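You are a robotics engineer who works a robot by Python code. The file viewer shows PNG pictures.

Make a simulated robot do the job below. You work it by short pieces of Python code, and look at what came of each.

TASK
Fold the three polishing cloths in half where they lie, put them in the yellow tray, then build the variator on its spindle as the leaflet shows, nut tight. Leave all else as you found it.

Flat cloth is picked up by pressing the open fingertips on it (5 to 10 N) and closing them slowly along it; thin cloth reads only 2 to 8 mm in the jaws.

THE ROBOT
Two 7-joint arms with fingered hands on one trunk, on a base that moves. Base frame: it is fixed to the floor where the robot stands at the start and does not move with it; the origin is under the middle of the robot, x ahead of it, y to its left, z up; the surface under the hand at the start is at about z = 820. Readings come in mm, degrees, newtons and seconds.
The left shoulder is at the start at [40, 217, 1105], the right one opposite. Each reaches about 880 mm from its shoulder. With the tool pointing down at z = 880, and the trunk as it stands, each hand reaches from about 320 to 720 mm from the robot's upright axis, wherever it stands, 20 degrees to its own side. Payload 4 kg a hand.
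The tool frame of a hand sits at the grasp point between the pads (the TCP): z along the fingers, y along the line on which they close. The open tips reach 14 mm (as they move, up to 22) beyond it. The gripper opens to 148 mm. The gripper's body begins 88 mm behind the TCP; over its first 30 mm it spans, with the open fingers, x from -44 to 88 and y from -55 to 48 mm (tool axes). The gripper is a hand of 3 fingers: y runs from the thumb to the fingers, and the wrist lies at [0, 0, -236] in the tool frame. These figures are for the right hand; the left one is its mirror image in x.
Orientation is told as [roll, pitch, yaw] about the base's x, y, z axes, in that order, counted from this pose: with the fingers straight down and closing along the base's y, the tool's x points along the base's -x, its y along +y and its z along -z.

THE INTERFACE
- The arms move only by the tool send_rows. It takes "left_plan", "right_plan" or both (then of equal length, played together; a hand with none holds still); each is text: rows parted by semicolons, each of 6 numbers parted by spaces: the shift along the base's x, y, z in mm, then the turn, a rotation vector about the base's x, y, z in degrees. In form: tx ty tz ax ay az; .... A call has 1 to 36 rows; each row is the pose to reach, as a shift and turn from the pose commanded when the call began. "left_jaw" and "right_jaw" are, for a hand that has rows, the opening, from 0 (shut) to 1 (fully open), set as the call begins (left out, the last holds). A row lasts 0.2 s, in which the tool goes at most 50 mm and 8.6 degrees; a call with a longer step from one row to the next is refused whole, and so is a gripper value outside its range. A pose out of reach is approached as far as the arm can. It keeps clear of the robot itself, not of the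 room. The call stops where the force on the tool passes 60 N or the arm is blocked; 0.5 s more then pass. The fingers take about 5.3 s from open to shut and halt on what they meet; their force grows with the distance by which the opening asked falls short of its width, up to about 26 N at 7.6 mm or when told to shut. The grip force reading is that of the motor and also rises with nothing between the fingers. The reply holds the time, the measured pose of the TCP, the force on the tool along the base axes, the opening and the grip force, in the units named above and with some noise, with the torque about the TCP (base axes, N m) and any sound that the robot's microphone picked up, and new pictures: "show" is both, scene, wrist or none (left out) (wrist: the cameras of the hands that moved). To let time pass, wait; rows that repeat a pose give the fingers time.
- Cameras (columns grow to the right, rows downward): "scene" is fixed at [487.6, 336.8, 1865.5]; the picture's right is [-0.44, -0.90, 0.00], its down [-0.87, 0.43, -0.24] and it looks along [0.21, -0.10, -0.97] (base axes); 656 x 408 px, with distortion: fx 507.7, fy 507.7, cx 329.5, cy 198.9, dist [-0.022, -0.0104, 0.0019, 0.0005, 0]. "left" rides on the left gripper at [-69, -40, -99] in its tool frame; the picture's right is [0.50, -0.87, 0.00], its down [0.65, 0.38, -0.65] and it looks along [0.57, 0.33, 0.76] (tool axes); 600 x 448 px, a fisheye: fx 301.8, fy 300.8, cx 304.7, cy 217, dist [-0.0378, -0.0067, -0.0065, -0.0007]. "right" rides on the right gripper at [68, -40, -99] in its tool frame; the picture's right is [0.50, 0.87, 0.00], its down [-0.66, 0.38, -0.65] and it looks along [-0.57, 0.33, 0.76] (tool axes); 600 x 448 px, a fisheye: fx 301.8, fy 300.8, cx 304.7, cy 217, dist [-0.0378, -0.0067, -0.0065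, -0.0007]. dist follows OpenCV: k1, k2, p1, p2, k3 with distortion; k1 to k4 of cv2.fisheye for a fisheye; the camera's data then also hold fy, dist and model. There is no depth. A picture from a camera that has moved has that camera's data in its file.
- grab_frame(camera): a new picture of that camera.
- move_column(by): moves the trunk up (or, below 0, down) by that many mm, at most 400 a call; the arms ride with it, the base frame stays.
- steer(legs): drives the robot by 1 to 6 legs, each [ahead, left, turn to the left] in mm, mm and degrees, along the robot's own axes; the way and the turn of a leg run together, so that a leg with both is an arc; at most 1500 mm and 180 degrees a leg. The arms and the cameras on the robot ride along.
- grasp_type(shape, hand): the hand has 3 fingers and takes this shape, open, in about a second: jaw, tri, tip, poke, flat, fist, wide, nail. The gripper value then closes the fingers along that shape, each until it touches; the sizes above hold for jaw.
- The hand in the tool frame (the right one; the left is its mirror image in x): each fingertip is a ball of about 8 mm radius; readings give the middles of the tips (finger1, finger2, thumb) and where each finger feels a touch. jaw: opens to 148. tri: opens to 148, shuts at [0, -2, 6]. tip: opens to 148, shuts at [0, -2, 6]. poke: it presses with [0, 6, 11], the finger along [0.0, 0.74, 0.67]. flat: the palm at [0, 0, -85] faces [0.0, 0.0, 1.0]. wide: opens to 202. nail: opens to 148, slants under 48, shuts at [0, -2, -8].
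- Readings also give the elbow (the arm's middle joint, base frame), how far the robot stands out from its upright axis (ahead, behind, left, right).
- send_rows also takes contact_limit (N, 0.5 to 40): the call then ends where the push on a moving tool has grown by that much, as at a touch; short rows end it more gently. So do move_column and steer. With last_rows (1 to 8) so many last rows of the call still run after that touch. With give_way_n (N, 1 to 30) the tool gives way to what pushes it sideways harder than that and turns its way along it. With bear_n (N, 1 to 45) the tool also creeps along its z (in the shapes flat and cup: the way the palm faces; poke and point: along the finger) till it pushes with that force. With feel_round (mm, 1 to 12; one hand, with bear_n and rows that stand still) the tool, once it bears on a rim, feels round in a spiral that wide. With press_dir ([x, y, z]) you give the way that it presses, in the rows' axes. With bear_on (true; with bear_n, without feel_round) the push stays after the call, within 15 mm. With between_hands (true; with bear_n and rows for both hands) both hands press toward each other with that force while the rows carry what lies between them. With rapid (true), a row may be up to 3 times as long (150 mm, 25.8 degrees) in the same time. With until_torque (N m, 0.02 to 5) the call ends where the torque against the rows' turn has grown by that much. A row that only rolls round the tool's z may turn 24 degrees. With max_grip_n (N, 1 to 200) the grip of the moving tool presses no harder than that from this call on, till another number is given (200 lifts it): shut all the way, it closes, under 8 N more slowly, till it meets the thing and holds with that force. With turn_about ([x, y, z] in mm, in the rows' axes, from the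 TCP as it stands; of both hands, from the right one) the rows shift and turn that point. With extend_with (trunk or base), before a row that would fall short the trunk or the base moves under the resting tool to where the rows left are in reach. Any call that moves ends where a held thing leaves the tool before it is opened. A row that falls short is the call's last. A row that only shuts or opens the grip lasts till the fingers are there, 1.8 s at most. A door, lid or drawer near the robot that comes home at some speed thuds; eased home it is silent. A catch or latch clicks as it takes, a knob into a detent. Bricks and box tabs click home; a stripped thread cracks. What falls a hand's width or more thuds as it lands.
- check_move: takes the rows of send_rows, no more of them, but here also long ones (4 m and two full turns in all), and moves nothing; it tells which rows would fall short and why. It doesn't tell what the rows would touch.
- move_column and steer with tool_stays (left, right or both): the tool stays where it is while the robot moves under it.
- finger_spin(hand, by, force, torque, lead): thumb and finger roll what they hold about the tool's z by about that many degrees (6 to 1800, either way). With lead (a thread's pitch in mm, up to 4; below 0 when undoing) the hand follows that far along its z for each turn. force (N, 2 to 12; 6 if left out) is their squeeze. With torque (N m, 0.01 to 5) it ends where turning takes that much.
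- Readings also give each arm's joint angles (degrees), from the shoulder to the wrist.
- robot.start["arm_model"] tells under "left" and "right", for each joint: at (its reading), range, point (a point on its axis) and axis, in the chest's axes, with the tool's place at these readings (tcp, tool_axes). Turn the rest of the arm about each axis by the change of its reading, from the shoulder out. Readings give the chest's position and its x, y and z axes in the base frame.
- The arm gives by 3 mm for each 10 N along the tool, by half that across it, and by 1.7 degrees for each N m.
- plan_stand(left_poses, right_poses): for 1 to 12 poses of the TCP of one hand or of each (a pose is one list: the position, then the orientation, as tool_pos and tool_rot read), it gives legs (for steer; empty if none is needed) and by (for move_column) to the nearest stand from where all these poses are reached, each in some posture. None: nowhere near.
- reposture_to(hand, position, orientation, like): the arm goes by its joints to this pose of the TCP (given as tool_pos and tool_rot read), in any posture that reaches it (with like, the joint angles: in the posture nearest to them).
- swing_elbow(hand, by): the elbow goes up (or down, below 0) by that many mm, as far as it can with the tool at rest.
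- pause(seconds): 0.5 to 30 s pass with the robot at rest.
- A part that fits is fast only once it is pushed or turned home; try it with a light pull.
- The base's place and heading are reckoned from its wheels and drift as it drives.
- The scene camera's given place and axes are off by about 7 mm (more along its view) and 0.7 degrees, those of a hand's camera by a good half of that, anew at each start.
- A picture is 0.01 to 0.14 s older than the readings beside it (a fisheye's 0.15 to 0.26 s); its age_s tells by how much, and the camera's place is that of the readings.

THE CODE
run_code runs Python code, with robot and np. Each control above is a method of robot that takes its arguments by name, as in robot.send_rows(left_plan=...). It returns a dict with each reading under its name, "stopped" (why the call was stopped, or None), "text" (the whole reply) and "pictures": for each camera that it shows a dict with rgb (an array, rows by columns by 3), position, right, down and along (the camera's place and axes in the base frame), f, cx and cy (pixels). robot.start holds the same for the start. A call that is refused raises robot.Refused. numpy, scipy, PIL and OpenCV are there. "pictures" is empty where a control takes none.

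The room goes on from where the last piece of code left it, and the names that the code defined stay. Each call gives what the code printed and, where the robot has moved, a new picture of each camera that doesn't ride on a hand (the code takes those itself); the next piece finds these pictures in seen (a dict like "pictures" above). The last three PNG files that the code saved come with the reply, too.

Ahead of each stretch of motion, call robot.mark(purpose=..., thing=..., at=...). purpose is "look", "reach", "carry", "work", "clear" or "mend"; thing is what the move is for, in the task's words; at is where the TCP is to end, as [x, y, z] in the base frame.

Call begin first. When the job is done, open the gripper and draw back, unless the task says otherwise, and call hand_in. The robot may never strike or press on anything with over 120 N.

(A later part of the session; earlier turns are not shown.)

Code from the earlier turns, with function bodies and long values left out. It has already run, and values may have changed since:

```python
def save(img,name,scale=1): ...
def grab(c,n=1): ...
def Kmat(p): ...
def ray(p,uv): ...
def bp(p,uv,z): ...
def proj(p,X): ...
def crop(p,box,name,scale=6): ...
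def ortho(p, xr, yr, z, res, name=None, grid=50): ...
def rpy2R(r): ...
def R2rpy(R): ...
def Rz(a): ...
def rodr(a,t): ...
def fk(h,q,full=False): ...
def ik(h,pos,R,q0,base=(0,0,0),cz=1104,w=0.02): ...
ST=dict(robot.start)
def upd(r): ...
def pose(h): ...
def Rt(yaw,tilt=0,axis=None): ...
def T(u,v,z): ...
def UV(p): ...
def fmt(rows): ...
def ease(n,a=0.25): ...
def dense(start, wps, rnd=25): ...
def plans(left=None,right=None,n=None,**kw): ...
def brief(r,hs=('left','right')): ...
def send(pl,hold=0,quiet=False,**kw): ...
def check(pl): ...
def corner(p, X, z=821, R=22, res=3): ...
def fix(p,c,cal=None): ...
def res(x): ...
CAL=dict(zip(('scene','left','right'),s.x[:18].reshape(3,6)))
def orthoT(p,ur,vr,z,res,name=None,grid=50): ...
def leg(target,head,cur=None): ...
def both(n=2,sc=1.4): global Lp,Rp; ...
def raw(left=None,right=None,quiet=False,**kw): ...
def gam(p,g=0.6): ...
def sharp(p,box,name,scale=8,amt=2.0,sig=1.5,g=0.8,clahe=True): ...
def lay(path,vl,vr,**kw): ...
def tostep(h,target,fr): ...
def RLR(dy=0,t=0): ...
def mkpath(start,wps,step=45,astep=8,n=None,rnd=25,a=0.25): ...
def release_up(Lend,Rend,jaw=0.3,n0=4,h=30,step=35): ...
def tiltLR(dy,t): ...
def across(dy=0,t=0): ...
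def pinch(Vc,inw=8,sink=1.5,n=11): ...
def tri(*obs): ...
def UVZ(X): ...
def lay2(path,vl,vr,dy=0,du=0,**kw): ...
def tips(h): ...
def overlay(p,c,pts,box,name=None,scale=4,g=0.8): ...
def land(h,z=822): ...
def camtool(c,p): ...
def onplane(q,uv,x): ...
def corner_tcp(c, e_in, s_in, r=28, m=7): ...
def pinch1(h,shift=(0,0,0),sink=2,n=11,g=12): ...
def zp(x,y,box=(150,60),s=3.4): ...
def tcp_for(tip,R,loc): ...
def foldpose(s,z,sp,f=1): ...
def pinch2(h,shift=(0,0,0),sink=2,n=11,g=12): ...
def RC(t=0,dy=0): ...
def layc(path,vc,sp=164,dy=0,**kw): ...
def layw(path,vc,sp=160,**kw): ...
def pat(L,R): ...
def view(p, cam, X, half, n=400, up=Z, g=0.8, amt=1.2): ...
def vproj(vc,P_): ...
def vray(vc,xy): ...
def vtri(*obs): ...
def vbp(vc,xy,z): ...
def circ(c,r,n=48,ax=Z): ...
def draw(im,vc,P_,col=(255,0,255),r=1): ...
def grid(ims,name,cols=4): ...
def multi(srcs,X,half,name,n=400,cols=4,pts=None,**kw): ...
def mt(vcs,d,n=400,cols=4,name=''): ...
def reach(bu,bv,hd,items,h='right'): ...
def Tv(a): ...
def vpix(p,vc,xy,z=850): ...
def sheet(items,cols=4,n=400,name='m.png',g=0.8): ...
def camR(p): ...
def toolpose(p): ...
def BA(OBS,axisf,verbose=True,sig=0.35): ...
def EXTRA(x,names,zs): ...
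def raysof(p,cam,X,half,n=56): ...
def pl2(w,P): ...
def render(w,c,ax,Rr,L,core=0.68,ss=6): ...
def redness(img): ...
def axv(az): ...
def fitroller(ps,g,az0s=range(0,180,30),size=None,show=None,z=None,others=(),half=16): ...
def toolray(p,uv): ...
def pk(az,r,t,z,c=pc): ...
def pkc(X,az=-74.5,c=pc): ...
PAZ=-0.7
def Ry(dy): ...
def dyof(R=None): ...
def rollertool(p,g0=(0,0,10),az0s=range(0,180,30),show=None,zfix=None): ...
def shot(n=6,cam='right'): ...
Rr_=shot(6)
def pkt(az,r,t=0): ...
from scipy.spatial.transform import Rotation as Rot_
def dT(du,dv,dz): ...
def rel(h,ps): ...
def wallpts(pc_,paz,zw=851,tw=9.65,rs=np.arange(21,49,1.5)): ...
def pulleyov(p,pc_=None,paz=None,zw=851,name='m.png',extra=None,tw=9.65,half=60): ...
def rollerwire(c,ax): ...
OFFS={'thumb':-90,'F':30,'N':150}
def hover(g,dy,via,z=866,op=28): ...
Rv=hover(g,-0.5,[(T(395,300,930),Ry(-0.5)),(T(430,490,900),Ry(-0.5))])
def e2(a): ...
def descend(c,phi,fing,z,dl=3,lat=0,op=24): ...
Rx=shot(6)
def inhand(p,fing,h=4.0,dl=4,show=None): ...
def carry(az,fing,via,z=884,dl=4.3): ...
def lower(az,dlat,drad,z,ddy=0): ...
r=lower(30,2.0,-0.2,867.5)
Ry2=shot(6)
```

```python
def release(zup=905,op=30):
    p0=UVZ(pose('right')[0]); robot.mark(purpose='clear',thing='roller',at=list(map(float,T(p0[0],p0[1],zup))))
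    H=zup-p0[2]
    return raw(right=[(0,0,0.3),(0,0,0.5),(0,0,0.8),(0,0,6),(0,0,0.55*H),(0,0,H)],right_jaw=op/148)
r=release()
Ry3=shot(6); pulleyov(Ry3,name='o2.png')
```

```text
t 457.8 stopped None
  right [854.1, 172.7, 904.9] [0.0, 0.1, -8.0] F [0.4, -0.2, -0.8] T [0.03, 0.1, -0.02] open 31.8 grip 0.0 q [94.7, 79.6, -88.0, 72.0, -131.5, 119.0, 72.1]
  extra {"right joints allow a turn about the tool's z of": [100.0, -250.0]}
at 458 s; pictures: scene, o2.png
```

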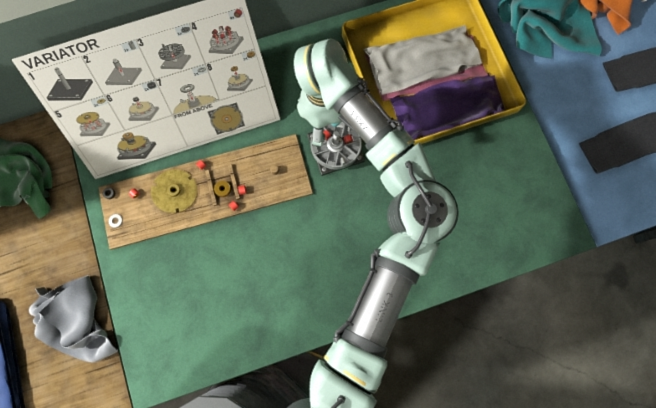

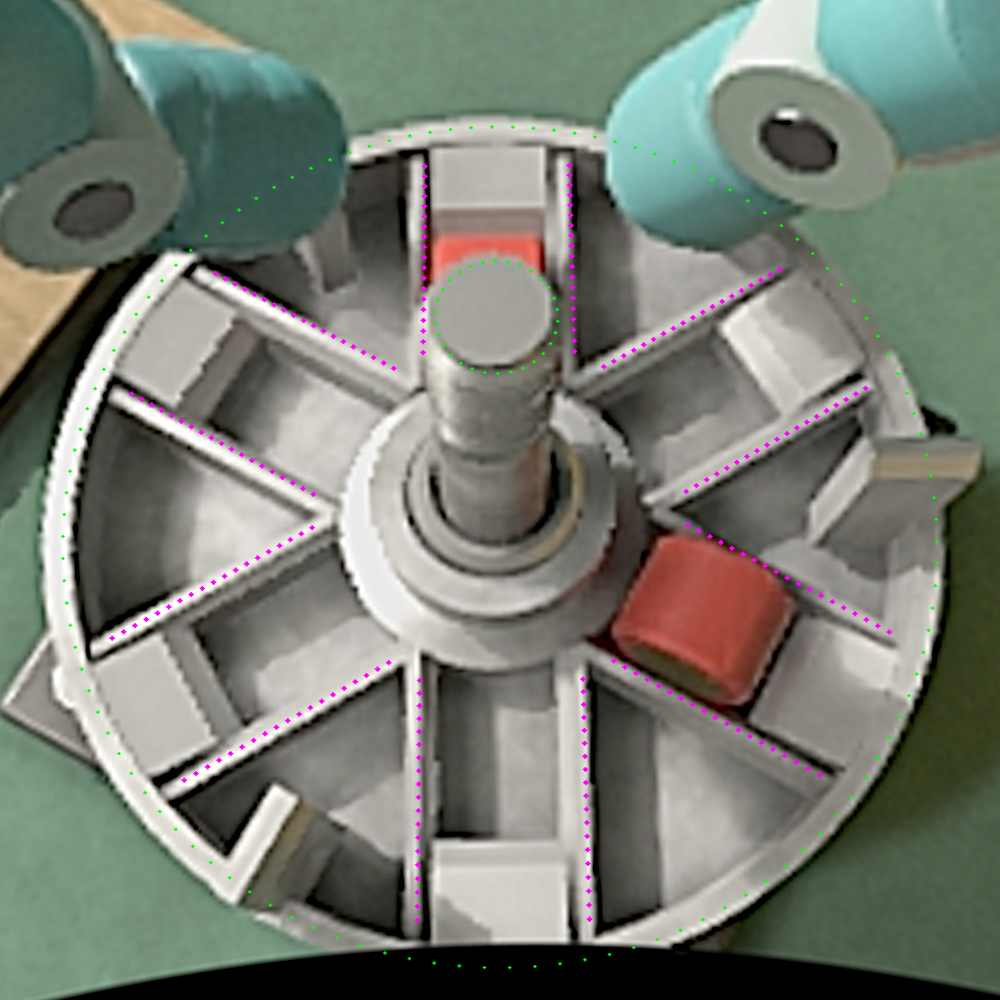

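```python
CAL['right']=CAL['right']+np.array([-0.75,0,0,0,0,0])
g=np.array([420.0,702.5,834.5,31])
R5p=hover(g,-29,[(T(418,340,905),Ry(-4)),(T(420,660,895),Ry(-27))],op=30)
save(R5p['rgb'],'r.png',1.6)
sh=[]
o5=fitroller([R5p],g[:3],az0s=[31],size=(8.8,13.8),z=834.5,show=sh); print(o5,UVZ(pose('right')[0]))
grid(sh,'m.png',1)
```

```text
t 462.8 stopped None
  right [911.0, 592.8, 866.0] [-0.1, -0.4, -36.4] F [0.8, 0.2, -0.5] T [-0.04, 0.13, 0.0] open 31.8 grip 0.0 q [86.3, 32.9, -81.4, 65.3, -134.7, 116.0, 141.8]
  extra {"right joints allow a turn about the tool's z of": [40.0, -320.0]}
(array([419.29303236, 701.86182639, 834.5       ,  30.01492575]), array([ 9.65, 14.21]), np.float64(69.1)) [419.7 702.8 865.6]
at 463 s; pictures: scene, r.png, m.png
```

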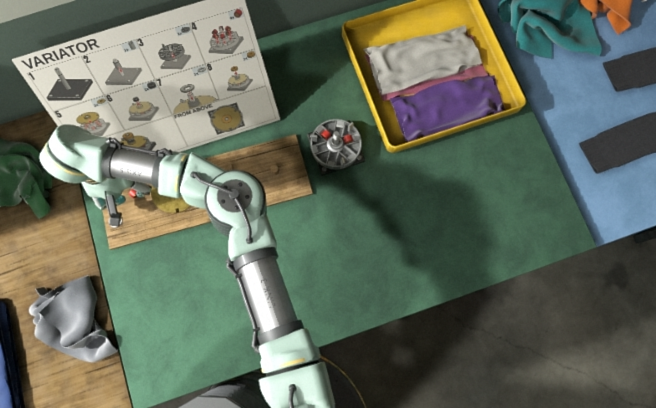

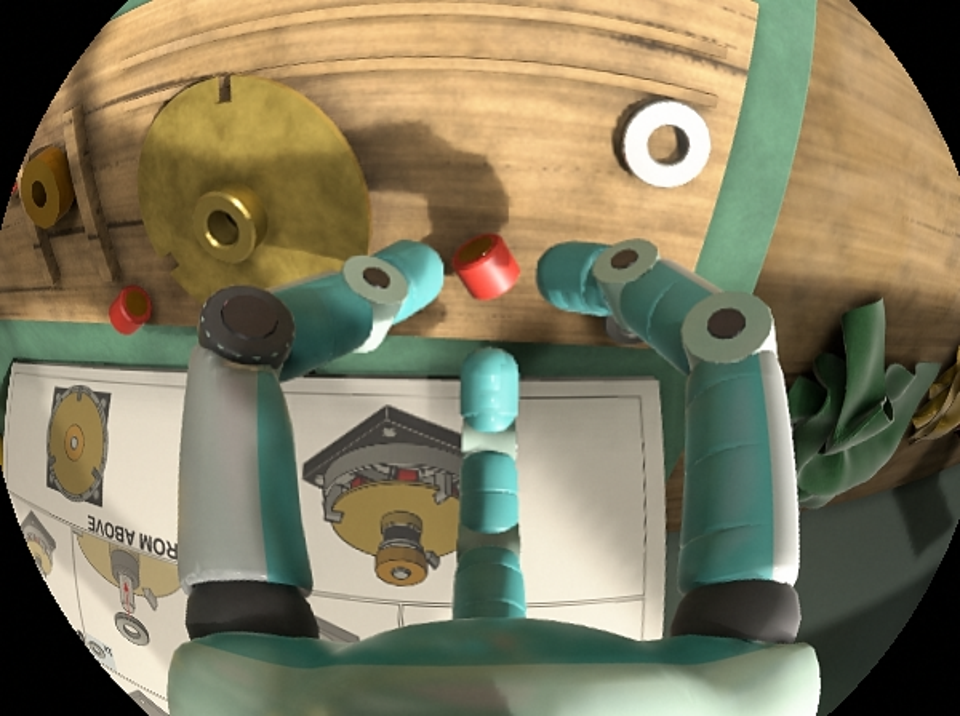

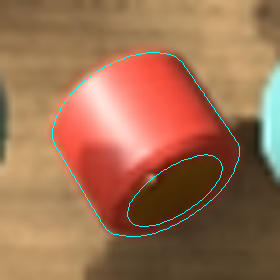

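```python
def closeon(n=5,f=7):
    r=raw(right=[(0,0,0)]*n,right_jaw=0,max_grip_n=f); print(r['right_fingertips']); return r
r=descend(o5[0],120,'N',845.5,dl=2.5,op=28)
if not r['stopped']:
    r=closeon()
    ok=11<r['right_opening']<18 and all(t is not None for t in r['right_touch'])
    if ok:
        r=carry(150,'N',[(T(412,660,900),Ry(-27)),(T(362,335,905),Ry(-2))])
        if not r['stopped']:
            Rz1=shot(8); sh=[]; print(inhand(Rz1,'N',show=sh),ST['right_touch'],UVZ(pose('right')[0]),pkt(150,33)); 
            pulleyov(Rz1); grid(sh,'o1.png',1)
```

```text
t 464.7 stopped None
  right [909.7, 592.9, 846.0] [0.2, 0.2, -37.0] F [-0.2, -0.6, 0.3] T [0.11, -0.03, -0.01] open 27.4 grip 0.1 q [83.8, 33.1, -80.4, 65.5, -134.7, 113.8, 143.3]
  extra {"right joints allow a turn about the tool's z of": [40.0, -320.0]}
t 466.3 stopped None
  right [909.7, 592.9, 845.9] [0.3, 0.2, -37.0] F [-0.1, -0.5, -0.3] T [0.11, 0.0, -0.02] open 11.3 grip 5.6 q [83.8, 33.2, -80.4, 65.5, -134.7, 113.8, 143.3]
  extra {'left_mean force': [2.48, 4.65, 2.37], 'right_mean force': [-0.35, -0.61, 0.28], 'right_touch': [[6.4, 3.8, 7.2], [-10.1, 3.8, 5.5], [-2.6, -7.9, 5.6]], "right joints allow a turn about the tool's z of": [40.0, -320.0]}
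[[10.6, 6.7, 5.4], [-13.2, 9.2, 6.4], [-0.1, -13.0, 5.2]]
t 471.8 stopped None
  right [798.6, 179.3, 883.6] [-0.4, 0.0, -8.3] F [-1.3, -0.8, 0.1] T [0.14, -0.23, 0.03] open 11.2 grip 7.2 q [90.8, 88.6, -87.1, 89.2, -128.5, 114.9, 83.0]
  extra {'right_touch': [[5.5, 3.1, 7.4], [-10.1, 2.6, 5.5], [-3.0, -9.4, 6.1]], "right joints allow a turn about the tool's z of": [90.0, -250.0]}
{'dl': np.float64(1.8), 'lat': np.float64(-0.3), 'dang': np.float64(-1.0), 'pos': array([362.4, 278.8, 873.8,  57.9])} [[5.4, 3.4, 7.4], [-10.5, 3.0, 6.2], [-3.4, -9.2, 5.4]] [360.3 279.5 883.6] [359.82487504 279.34791629]
at 472 s; pictures: scene, m.png, o1.png
```

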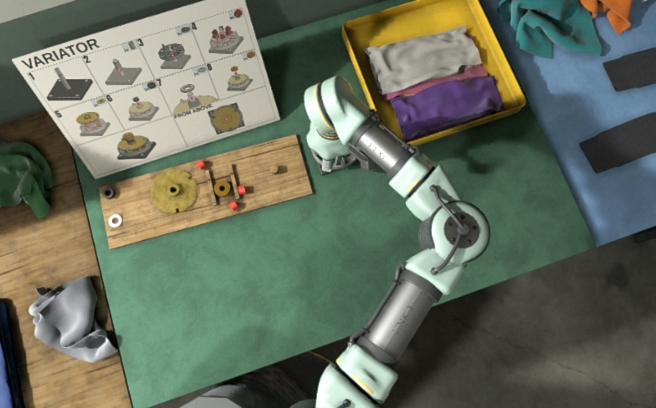

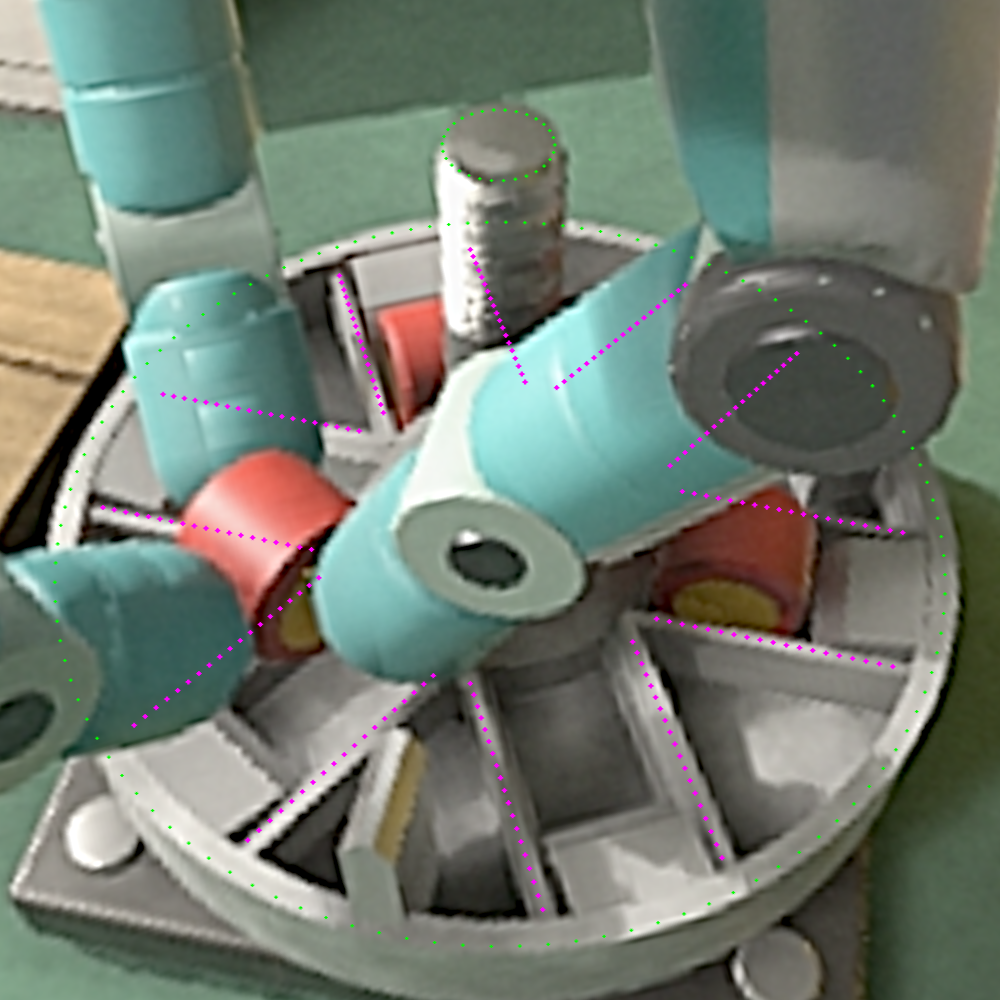

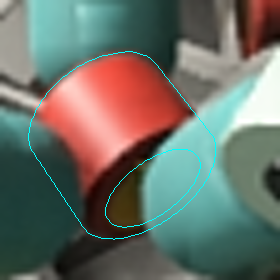

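```python
r=lower(150,1.3,-1.5,867.8)
print(UVZ(pose('right')[0]),r['right_touch'])
if pose('right')[0][2]<869.5:
    r=release()
Rz2=shot(6); pulleyov(Rz2)
```

```text
t 473.9 stopped None
  right [798.8, 177.8, 868.3] [0.1, 0.0, -8.3] F [0.3, -0.1, 1.0] T [0.03, 0.02, 0.0] open 11.2 grip 6.7 q [88.9, 88.9, -88.0, 88.9, -125.8, 110.4, 84.7]
  extra {'right_touch': [[5.1, 3.5, 7.3], [-11.3, 3.1, 6.9], [-3.6, -8.7, 6.1]], "right joints allow a turn about the tool's z of": [80.0, -250.0]}
[360.7 277.9 868.3] [[5.1, 3.5, 7.3], [-11.3, 3.1, 6.9], [-3.6, -8.7, 6.1]]
t 476.5 stopped None
  right [798.9, 177.7, 905.2] [0.1, -0.1, -8.3] F [0.3, 0.2, -0.5] T [-0.04, 0.07, -0.03] open 30.9 grip 0.1 q [92.1, 88.5, -84.4, 88.4, -131.2, 120.3, 79.3]
  extra {"right joints allow a turn about the tool's z of": [90.0, -250.0]}
at 477 s; pictures: scene, m.png
```

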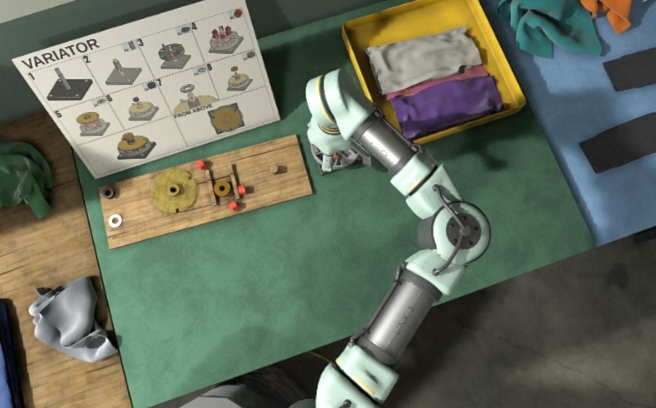

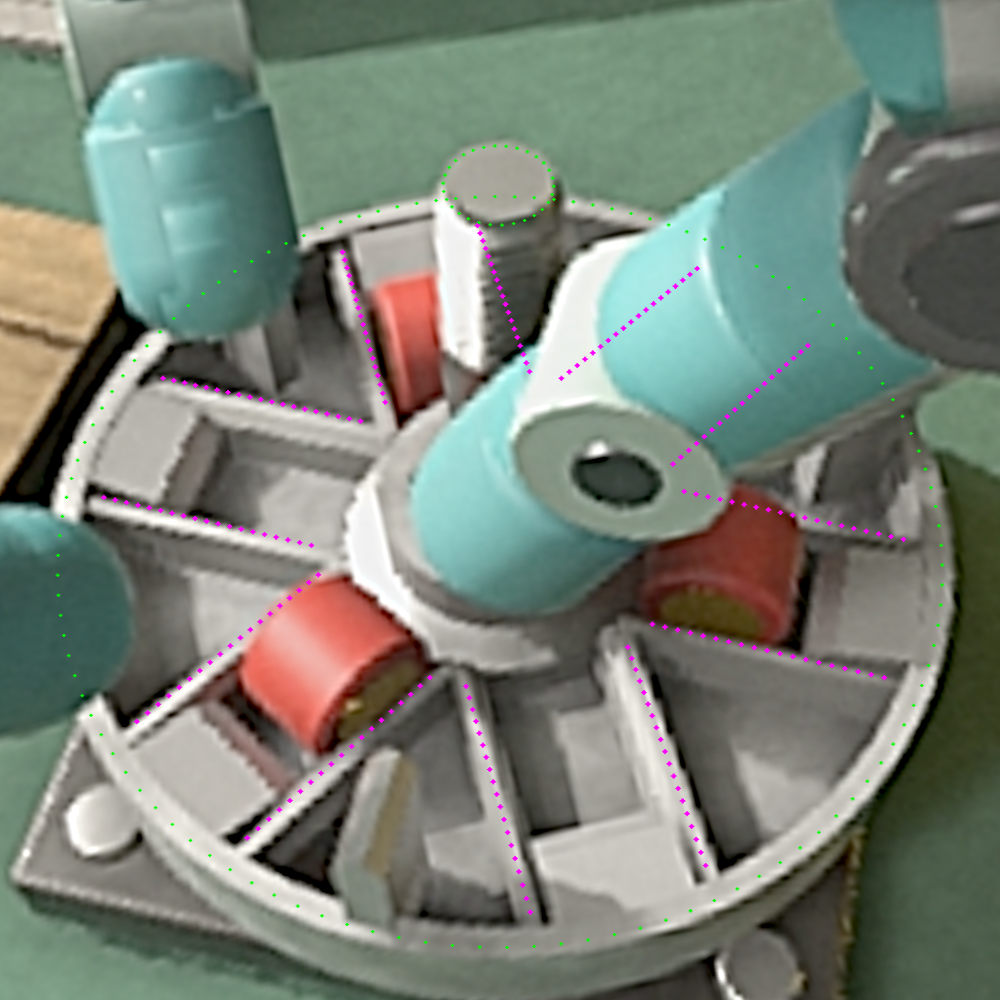

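```python
PAZ=-0.1
g=np.array([436.5,551.0,834.5,118])
R4p=hover(g,-2,[(T(365,340,905),Ry(-1)),(T(430,520,895),Ry(-2))],op=28)
save(R4p['rgb'],'r.png',1.6)
sh=[]
o4=fitroller([R4p],g[:3],az0s=[118],size=(8.8,13.8),z=834.5,show=sh); print(o4,UVZ(pose('right')[0]))
print(fitroller([R4p,R5p],g[:3],az0s=[118],size=(8.8,13.8),show=sh))
grid(sh,'m.png',3)
items=[(R4p,'nut',T(370,520,842),22),(R5p,'nut',T(370,520,842),22),(Rv,'nut',T(370,520,842),22),(Rr_,'nut',T(370,520,842),22),(R4p,'rp',T(398,618,843),18),(R5p,'rp',T(398,618,843),18),(Rv,'rp',T(398,618,843),18),(Rr_,'rp',T(398,618,843),18)]
V_=sheet(items,name='o1.png')
```

```text
t 480.5 stopped None
  right [908.4, 439.5, 865.5] [0.2, 0.0, -9.2] F [0.4, -0.1, 0.3] T [0.05, 0.09, 0.01] open 26.7 grip 0.1 q [86.7, 52.6, -83.9, 75.0, -129.9, 113.0, 106.5]
  extra {"right joints allow a turn about the tool's z of": [80.0, -280.0]}
(array([436.82801499, 550.78802689, 834.5       , 119.4706335 ]), array([ 9.45, 14.14]), np.float64(34.1)) [436.1 550.7 865.6]
(array([436.69755318, 550.88750958, 833.93517044, 119.51941677]), array([ 8.9 , 15.11]), np.float64(130.9))
at 481 s; pictures: scene, r.png, m.png, o1.png
```

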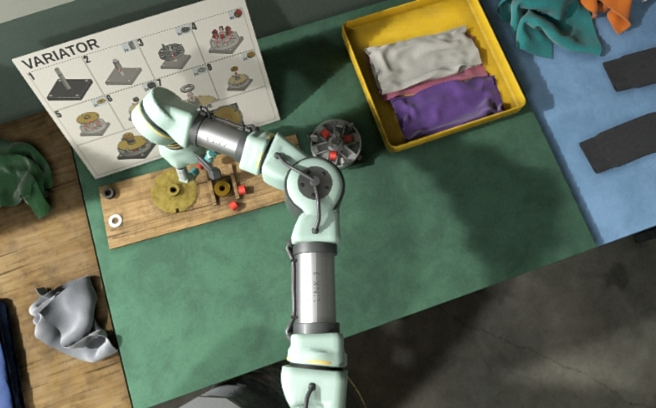

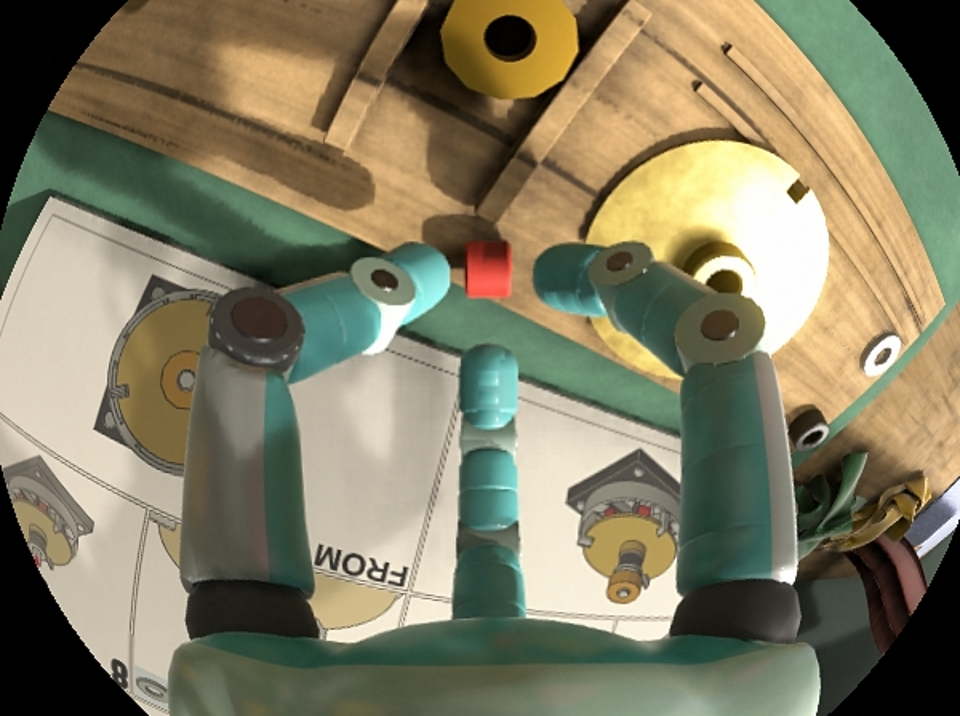

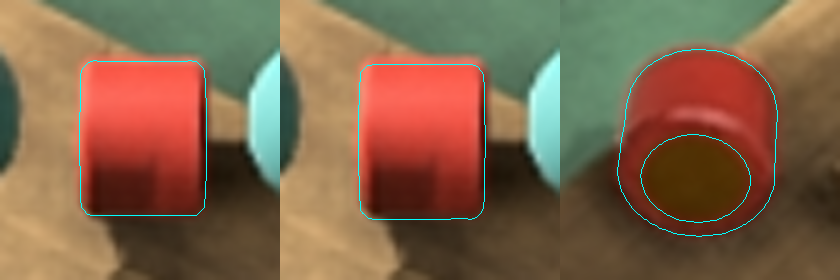

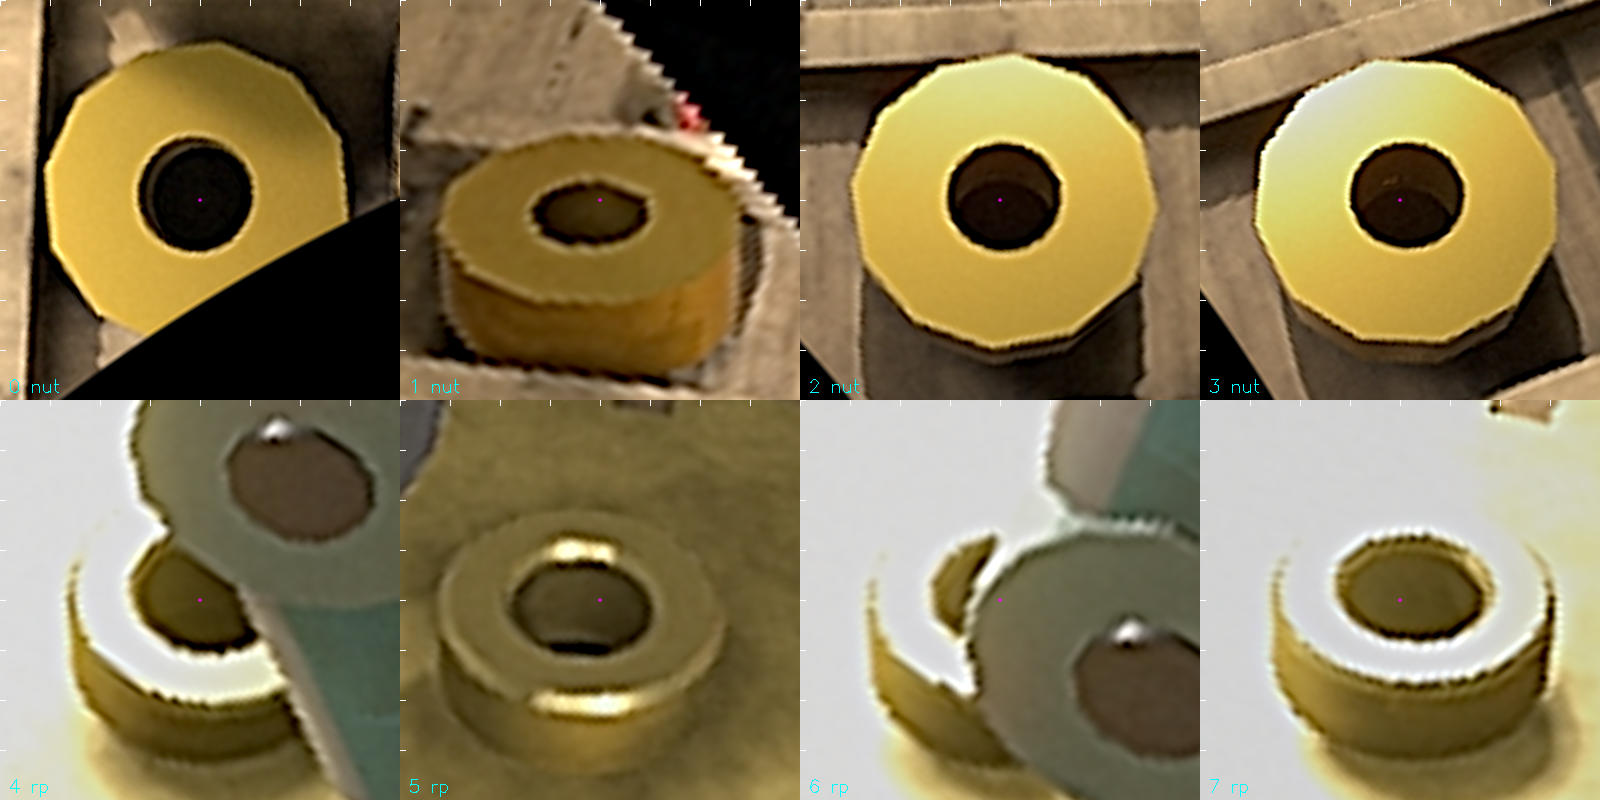

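```python
nutX=vtri((V_[0],(196,195)),(V_[1],(191,214)),(V_[2],(204,197)),(V_[3],(207,196))); print(UVZ(nutX[0]),nutX[1])
rpX=vtri((V_[5],(182,203)),(V_[7],(213,185))); print(UVZ(rpX[0]),rpX[1])
r=descend(o4[0],29.5,'F',847.2,dl=3.3,op=27)
if not r['stopped']:
    r=closeon()
    ok=9<r['right_opening']<18 and all(t is not None for t in r['right_touch'])
    R4q=shot(6); save(R4q['rgb'][130:290,210:400],'r.png',4); print(inhand(R4q,'F',h=5.5))
```

```text
[370.8 520.6 840.5] [0.26, 0.1, 0.22, 0.37]
[399.4 619.3 843.2] [0.37, 0.37]
t 482.5 stopped None
  right [912.2, 439.5, 847.0] [0.0, -0.1, -7.8] F [-0.5, -0.1, 0.7] T [0.0, -0.09, 0.0] open 26.7 grip 0.1 q [84.6, 51.9, -83.7, 73.6, -129.8, 110.5, 105.6]
  extra {"right joints allow a turn about the tool's z of": [80.0, -280.0]}
t 484.1 stopped None
  right [912.4, 439.8, 846.8] [0.0, -0.1, -7.8] F [0.0, -0.1, 0.2] T [0.02, -0.02, 0.01] open 12.3 grip 5.0 q [84.6, 51.9, -83.7, 73.6, -129.8, 110.5, 105.6]
  extra {'left_mean force': [3.41, 4.26, 2.21], 'right_mean force': [-0.26, -0.21, 0.62], 'right_touch': [[9.9, 3.0, 6.0], [-3.3, 2.4, 7.3], [3.4, -8.6, 5.8]], "right joints allow a turn about the tool's z of": [80.0, -280.0]}
[[12.8, 7.2, 5.5], [-7.6, 5.8, 5.4], [0.8, -13.1, 5.8]]
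{'dl': np.float64(5.4), 'lat': np.float64(0.8), 'dang': np.float64(1.9), 'pos': array([435.3, 550.3, 835.6, 121.3])}
at 485 s; pictures: scene, r.png
```

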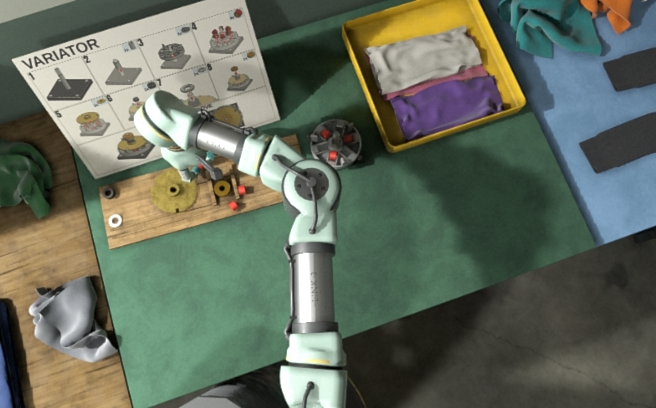

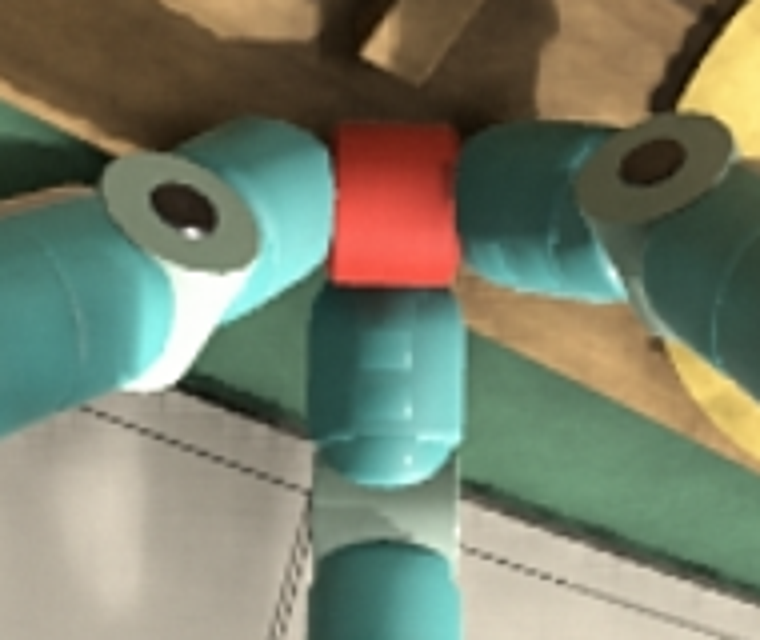

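```python
def carry(az,fing,via,z=886,dl=4.3,lat=0,dang=0):
    q=pkt(az,28.7+dl,-lat); dy=(az+PAZ-dang-OFFS[fing]+90)%360-90
    robot.mark(purpose='carry',thing='roller',at=list(map(float,T(q[0],q[1],874))))
    p0=UVZ(pose('right')[0]); R0=pose('right')[1]
    pl=plans(right=[(T(p0[0],p0[1],868),R0)]+via+[(T(q[0],q[1],z+20),Ry(dy)),(T(q[0],q[1],z),Ry(dy))],step=28)
    r=send(pl); print('target',np.round(q,1)); return r
r=carry(330,'F',[(T(435,510,900),Ry(-6)),(T(428,330,925),Ry(-45)),(T(424,265,928),Ry(-59))],dl=5.4,lat=0.8,dang=1)
if not r['stopped']:
    R4r=shot(8); print(ST['right_touch'],ST['right_fingertips'],UVZ(pose('right')[0]),dyof()); pulleyov(R4r)
```

```text
t 489.3 stopped None
  right [850.9, 138.1, 885.7] [-0.1, 0.0, -68.3] F [1.4, 0.3, -0.9] T [0.0, 0.18, -0.01] open 14.1 grip 5.7 q [86.9, 81.0, -81.6, 67.5, -131.2, 116.1, 128.0]
  extra {'right_touch': [[10.3, 2.8, 4.6], [-2.5, 1.6, 7.1], [3.7, -9.0, 4.0]], "right joints allow a turn about the tool's z of": [40.0, -300.0]}
target [417.3 244.7]
[[9.7, 3.0, 5.2], [-3.0, 1.8, 7.0], [4.3, -9.0, 4.7]] [[12.7, 7.5, 5.7], [-8.1, 3.7, 5.2], [-0.5, -14.8, 4.8]] [417.4 245.2 885.7] -61.0
at 490 s; pictures: scene, m.png
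```

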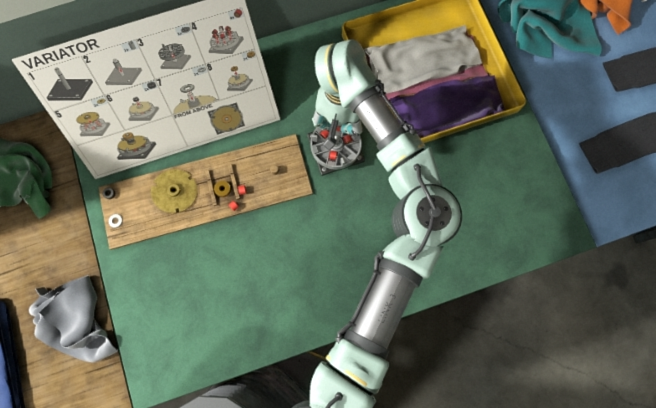

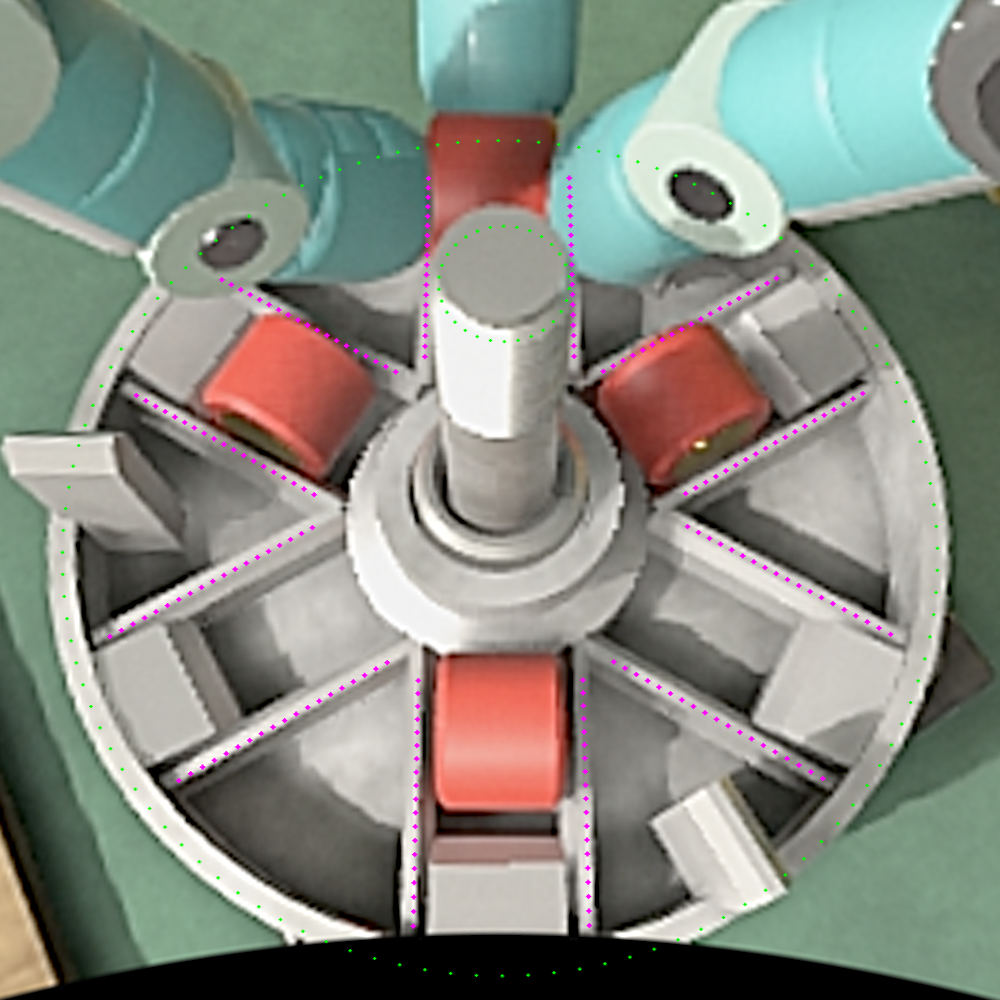

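```python
r=lower(330,-0.5,0,872.5)
print(UVZ(pose('right')[0]),r['right_touch'],r['right_ft_force'])
```

```text
t 491.4 stopped None
  right [850.2, 137.9, 872.7] [-0.1, 0.0, -68.3] F [0.4, 0.2, -0.1] T [0.01, 0.09, -0.01] open 14.1 grip 4.7 q [84.5, 81.2, -81.4, 67.8, -129.1, 113.0, 129.8]
  extra {'right_touch': [[10.1, 2.6, 4.5], [-3.0, 1.3, 7.4], [2.2, -8.7, 5.0]], "right joints allow a turn about the tool's z of": [40.0, -300.0]}
[416.8 244.8 872.7] [[10.1, 2.6, 4.5], [-3.0, 1.3, 7.4], [2.2, -8.7, 5.0]] [0.4, 0.2, -0.1]
at 491 s; pictures: scene
```

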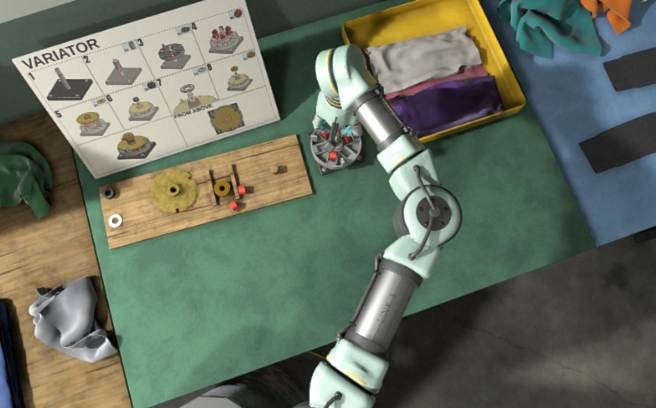

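```python
r=release(zup=925,op=23)
R4s=shot(6); pulleyov(R4s)
```

```text
t 493.9 stopped None
  right [850.6, 137.8, 925.1] [0.0, 0.0, -68.2] F [0.0, 0.1, -0.8] T [0.0, 0.0, -0.03] open 23.0 grip 0.0 q [93.1, 80.3, -81.3, 66.5, -138.6, 125.8, 121.9]
  extra {"right joints allow a turn about the tool's z of": [50.0, -300.0]}
at 494 s; pictures: scene, m.png
```

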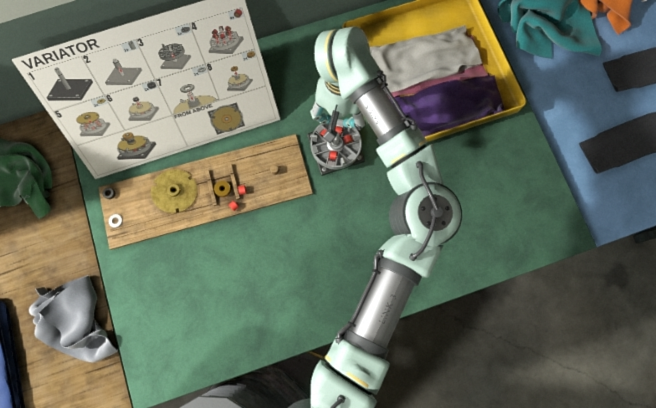

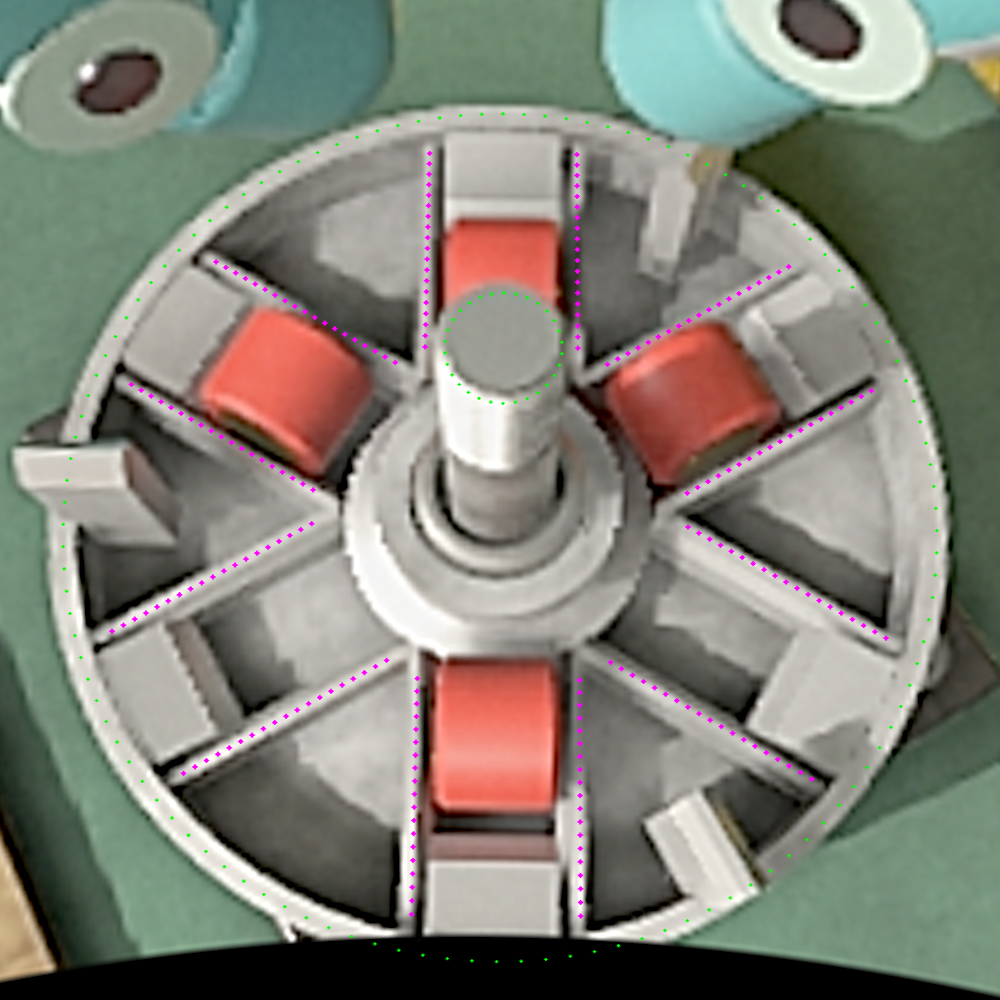

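```python
g=np.array([327.3,508.6,834.5,116])
R0p=hover(g,-4,[(T(405,300,928),Ry(-52)),(T(340,470,900),Ry(-10))],op=24,z=868)
save(R0p['rgb'],'r.png',1.6)
sh=[]
o0=fitroller([R0p],g[:3],az0s=[116],size=(8.8,13.8),z=834.3,show=sh); print(o0,UVZ(pose('right')[0]))
print(fitroller([R0p],(355.5,482.5,834.3),az0s=[84],size=(8.8,13.8),z=834.3,show=sh))
grid(sh,'m.png',3)
orthoT(fix(R0p,'right'),(300,400),(460,560),834,9,'o2.png',10)
```

```text
t 498.0 stopped None
  right [795.0, 410.2, 868.0] [0.3, 0.0, -11.5] F [-1.5, -0.5, 0.8] T [0.1, -0.22, -0.03] open 23.9 grip 0.0 q [84.2, 68.4, -81.9, 107.0, -128.6, 113.3, 124.8]
  extra {"right joints allow a turn about the tool's z of": [50.0, -300.0]}
(array([328.08609153, 508.37692203, 834.3       , 115.50594219]), array([ 9.42, 13.78]), np.float64(42.5)) [327.5 507.7 867.8]
(array([370.41023663, 456.3542524 , 834.3       , 169.50240055]), array([ 9.59, 13.82]), np.float64(0.1))
at 498 s; pictures: scene, r.png, m.png, o2.png
```

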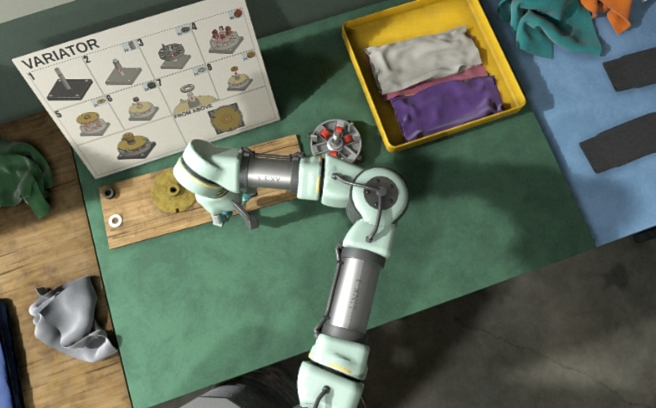

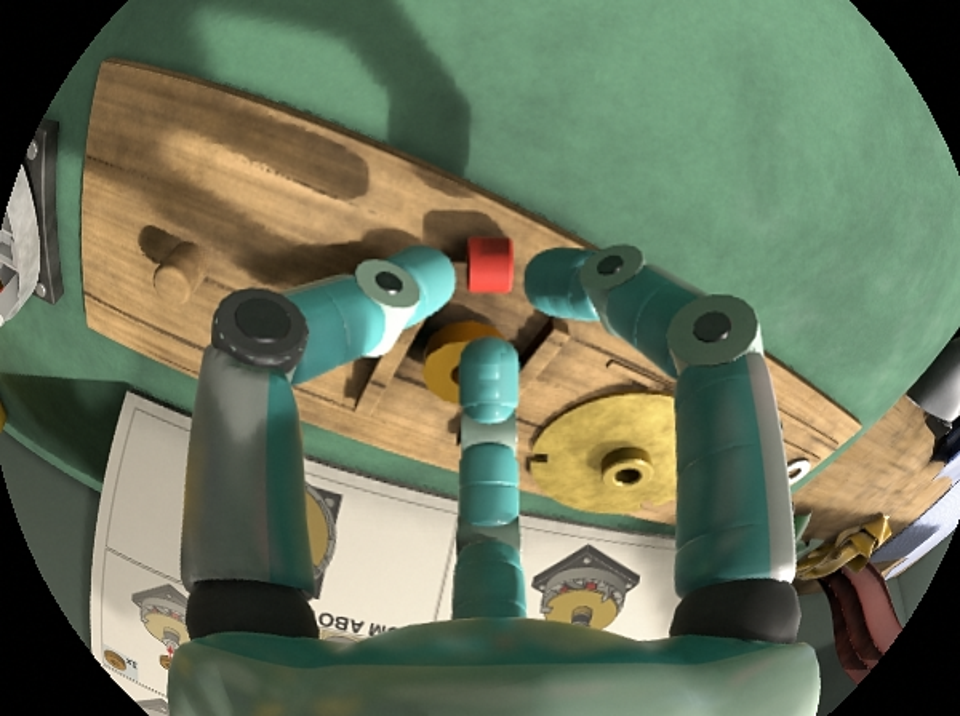

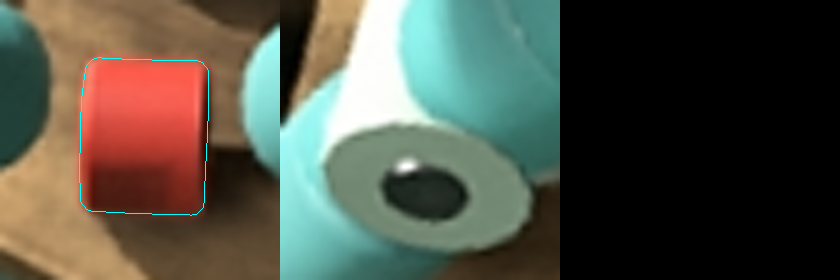

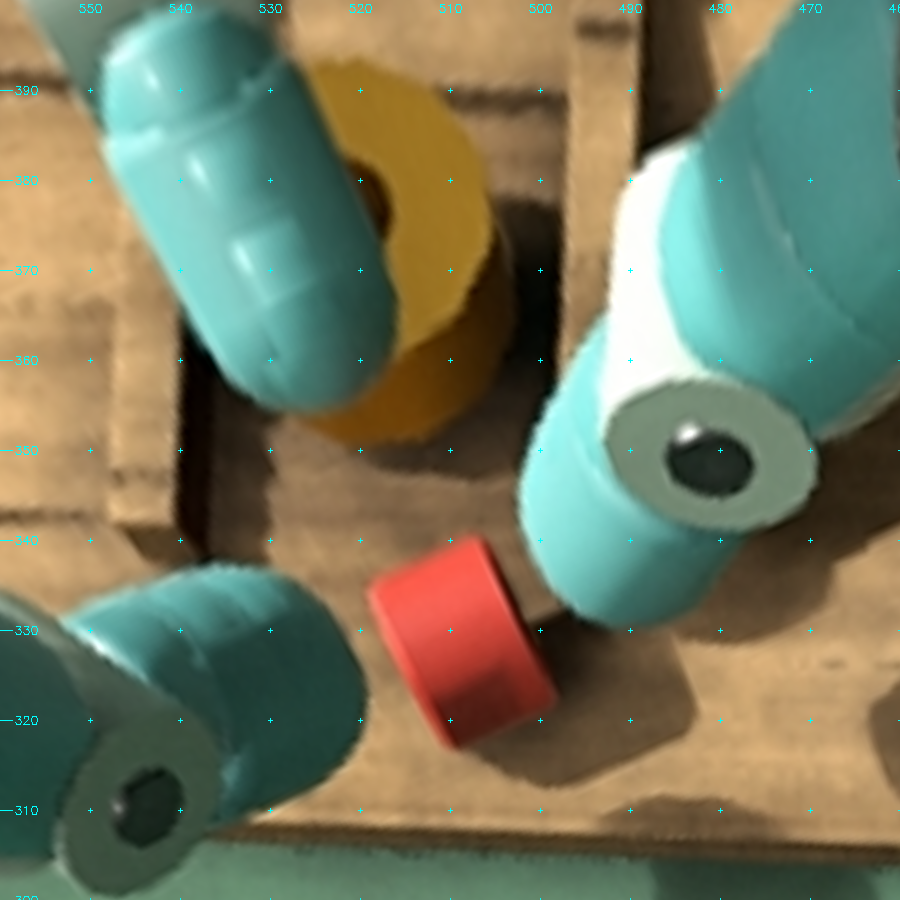

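```python
phi=25.5; dy=phi-30
Rl8=Rot_.from_rotvec(np.radians(-8)*axv(phi+90)).as_matrix()@Ry(dy)
q=o0[0][:2]+0.0*e2(phi)
pl=plans(right=[(T(*(q-1.0*e2(phi)),858),Rl8),(T(q[0],q[1],846.3),Rl8)],step=7)
r=send(pl,contact_limit=4)
R0q=shot(6); save(R0q['rgb'][130:290,210:400],'r.png',4); print(UVZ(pose('right')[0]),r.get('right_touch'),ST['right_ft_force'])
```

```text
t 500.0 stopped None
  right [795.2, 411.2, 847.3] [3.7, -6.8, -11.7] F [-0.6, 0.1, 0.4] T [-0.01, -0.07, 0.01] open 23.9 grip 0.0 q [78.4, 71.7, -79.6, 113.9, -131.7, 103.2, 133.3]
  extra {'right_touch': [None, [-25.0, 12.0, 7.5], None], "right joints allow a turn about the tool's z of": [40.0, -310.0]}
[327.4 509.  847.2] [None, [-25.0, 12.0, 7.5], None] [-0.5, 0.1, 0.6]
at 501 s; pictures: scene, r.png
```

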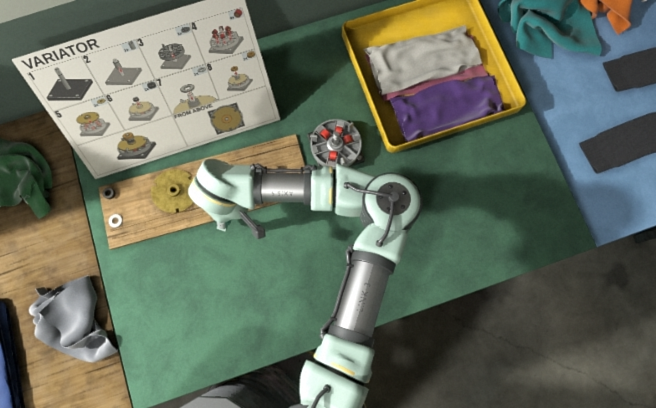

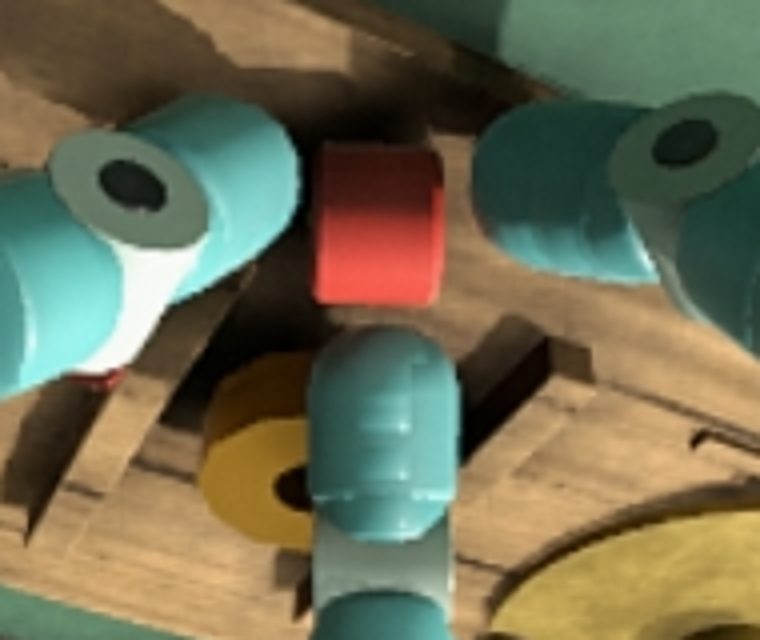

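```python
d=dT(*(1.5*e2(phi)-0.5*e2(phi+90)),0)
r=raw(right=[d]*5,right_jaw=0,max_grip_n=7); print(r['right_fingertips'])
R0r=shot(6); save(R0r['rgb'][130:290,210:400],'r.png',4); print(UVZ(pose('right')[0]),ST['right_touch'],ST['right_ft_force'])
```

```text
t 501.8 stopped None
  right [797.2, 410.9, 846.7] [3.7, -6.8, -11.7] F [-0.5, 0.1, -0.4] T [-0.03, -0.1, -0.01] open 12.5 grip 4.4 q [78.4, 71.6, -79.6, 113.4, -131.6, 103.2, 133.0]
  extra {'left_mean force': [3.09, 4.28, 1.87], 'right_mean force': [-0.41, 0.2, 0.04], 'right_touch': [[9.6, 2.5, 6.0], [-3.9, 3.4, 6.1], [2.9, -8.7, 5.5]], "right joints allow a turn about the tool's z of": [40.0, -310.0]}
[[13.7, 7.8, 5.3], [-10.6, 6.1, 5.1], [0.0, -13.4, 5.9]]
[329.5 508.9 846.7] [[10.1, 2.8, 5.6], [-3.7, 2.8, 5.7], [3.0, -9.3, 5.9]] [-0.6, 0.1, -0.3]
at 502 s; pictures: scene, r.png
```

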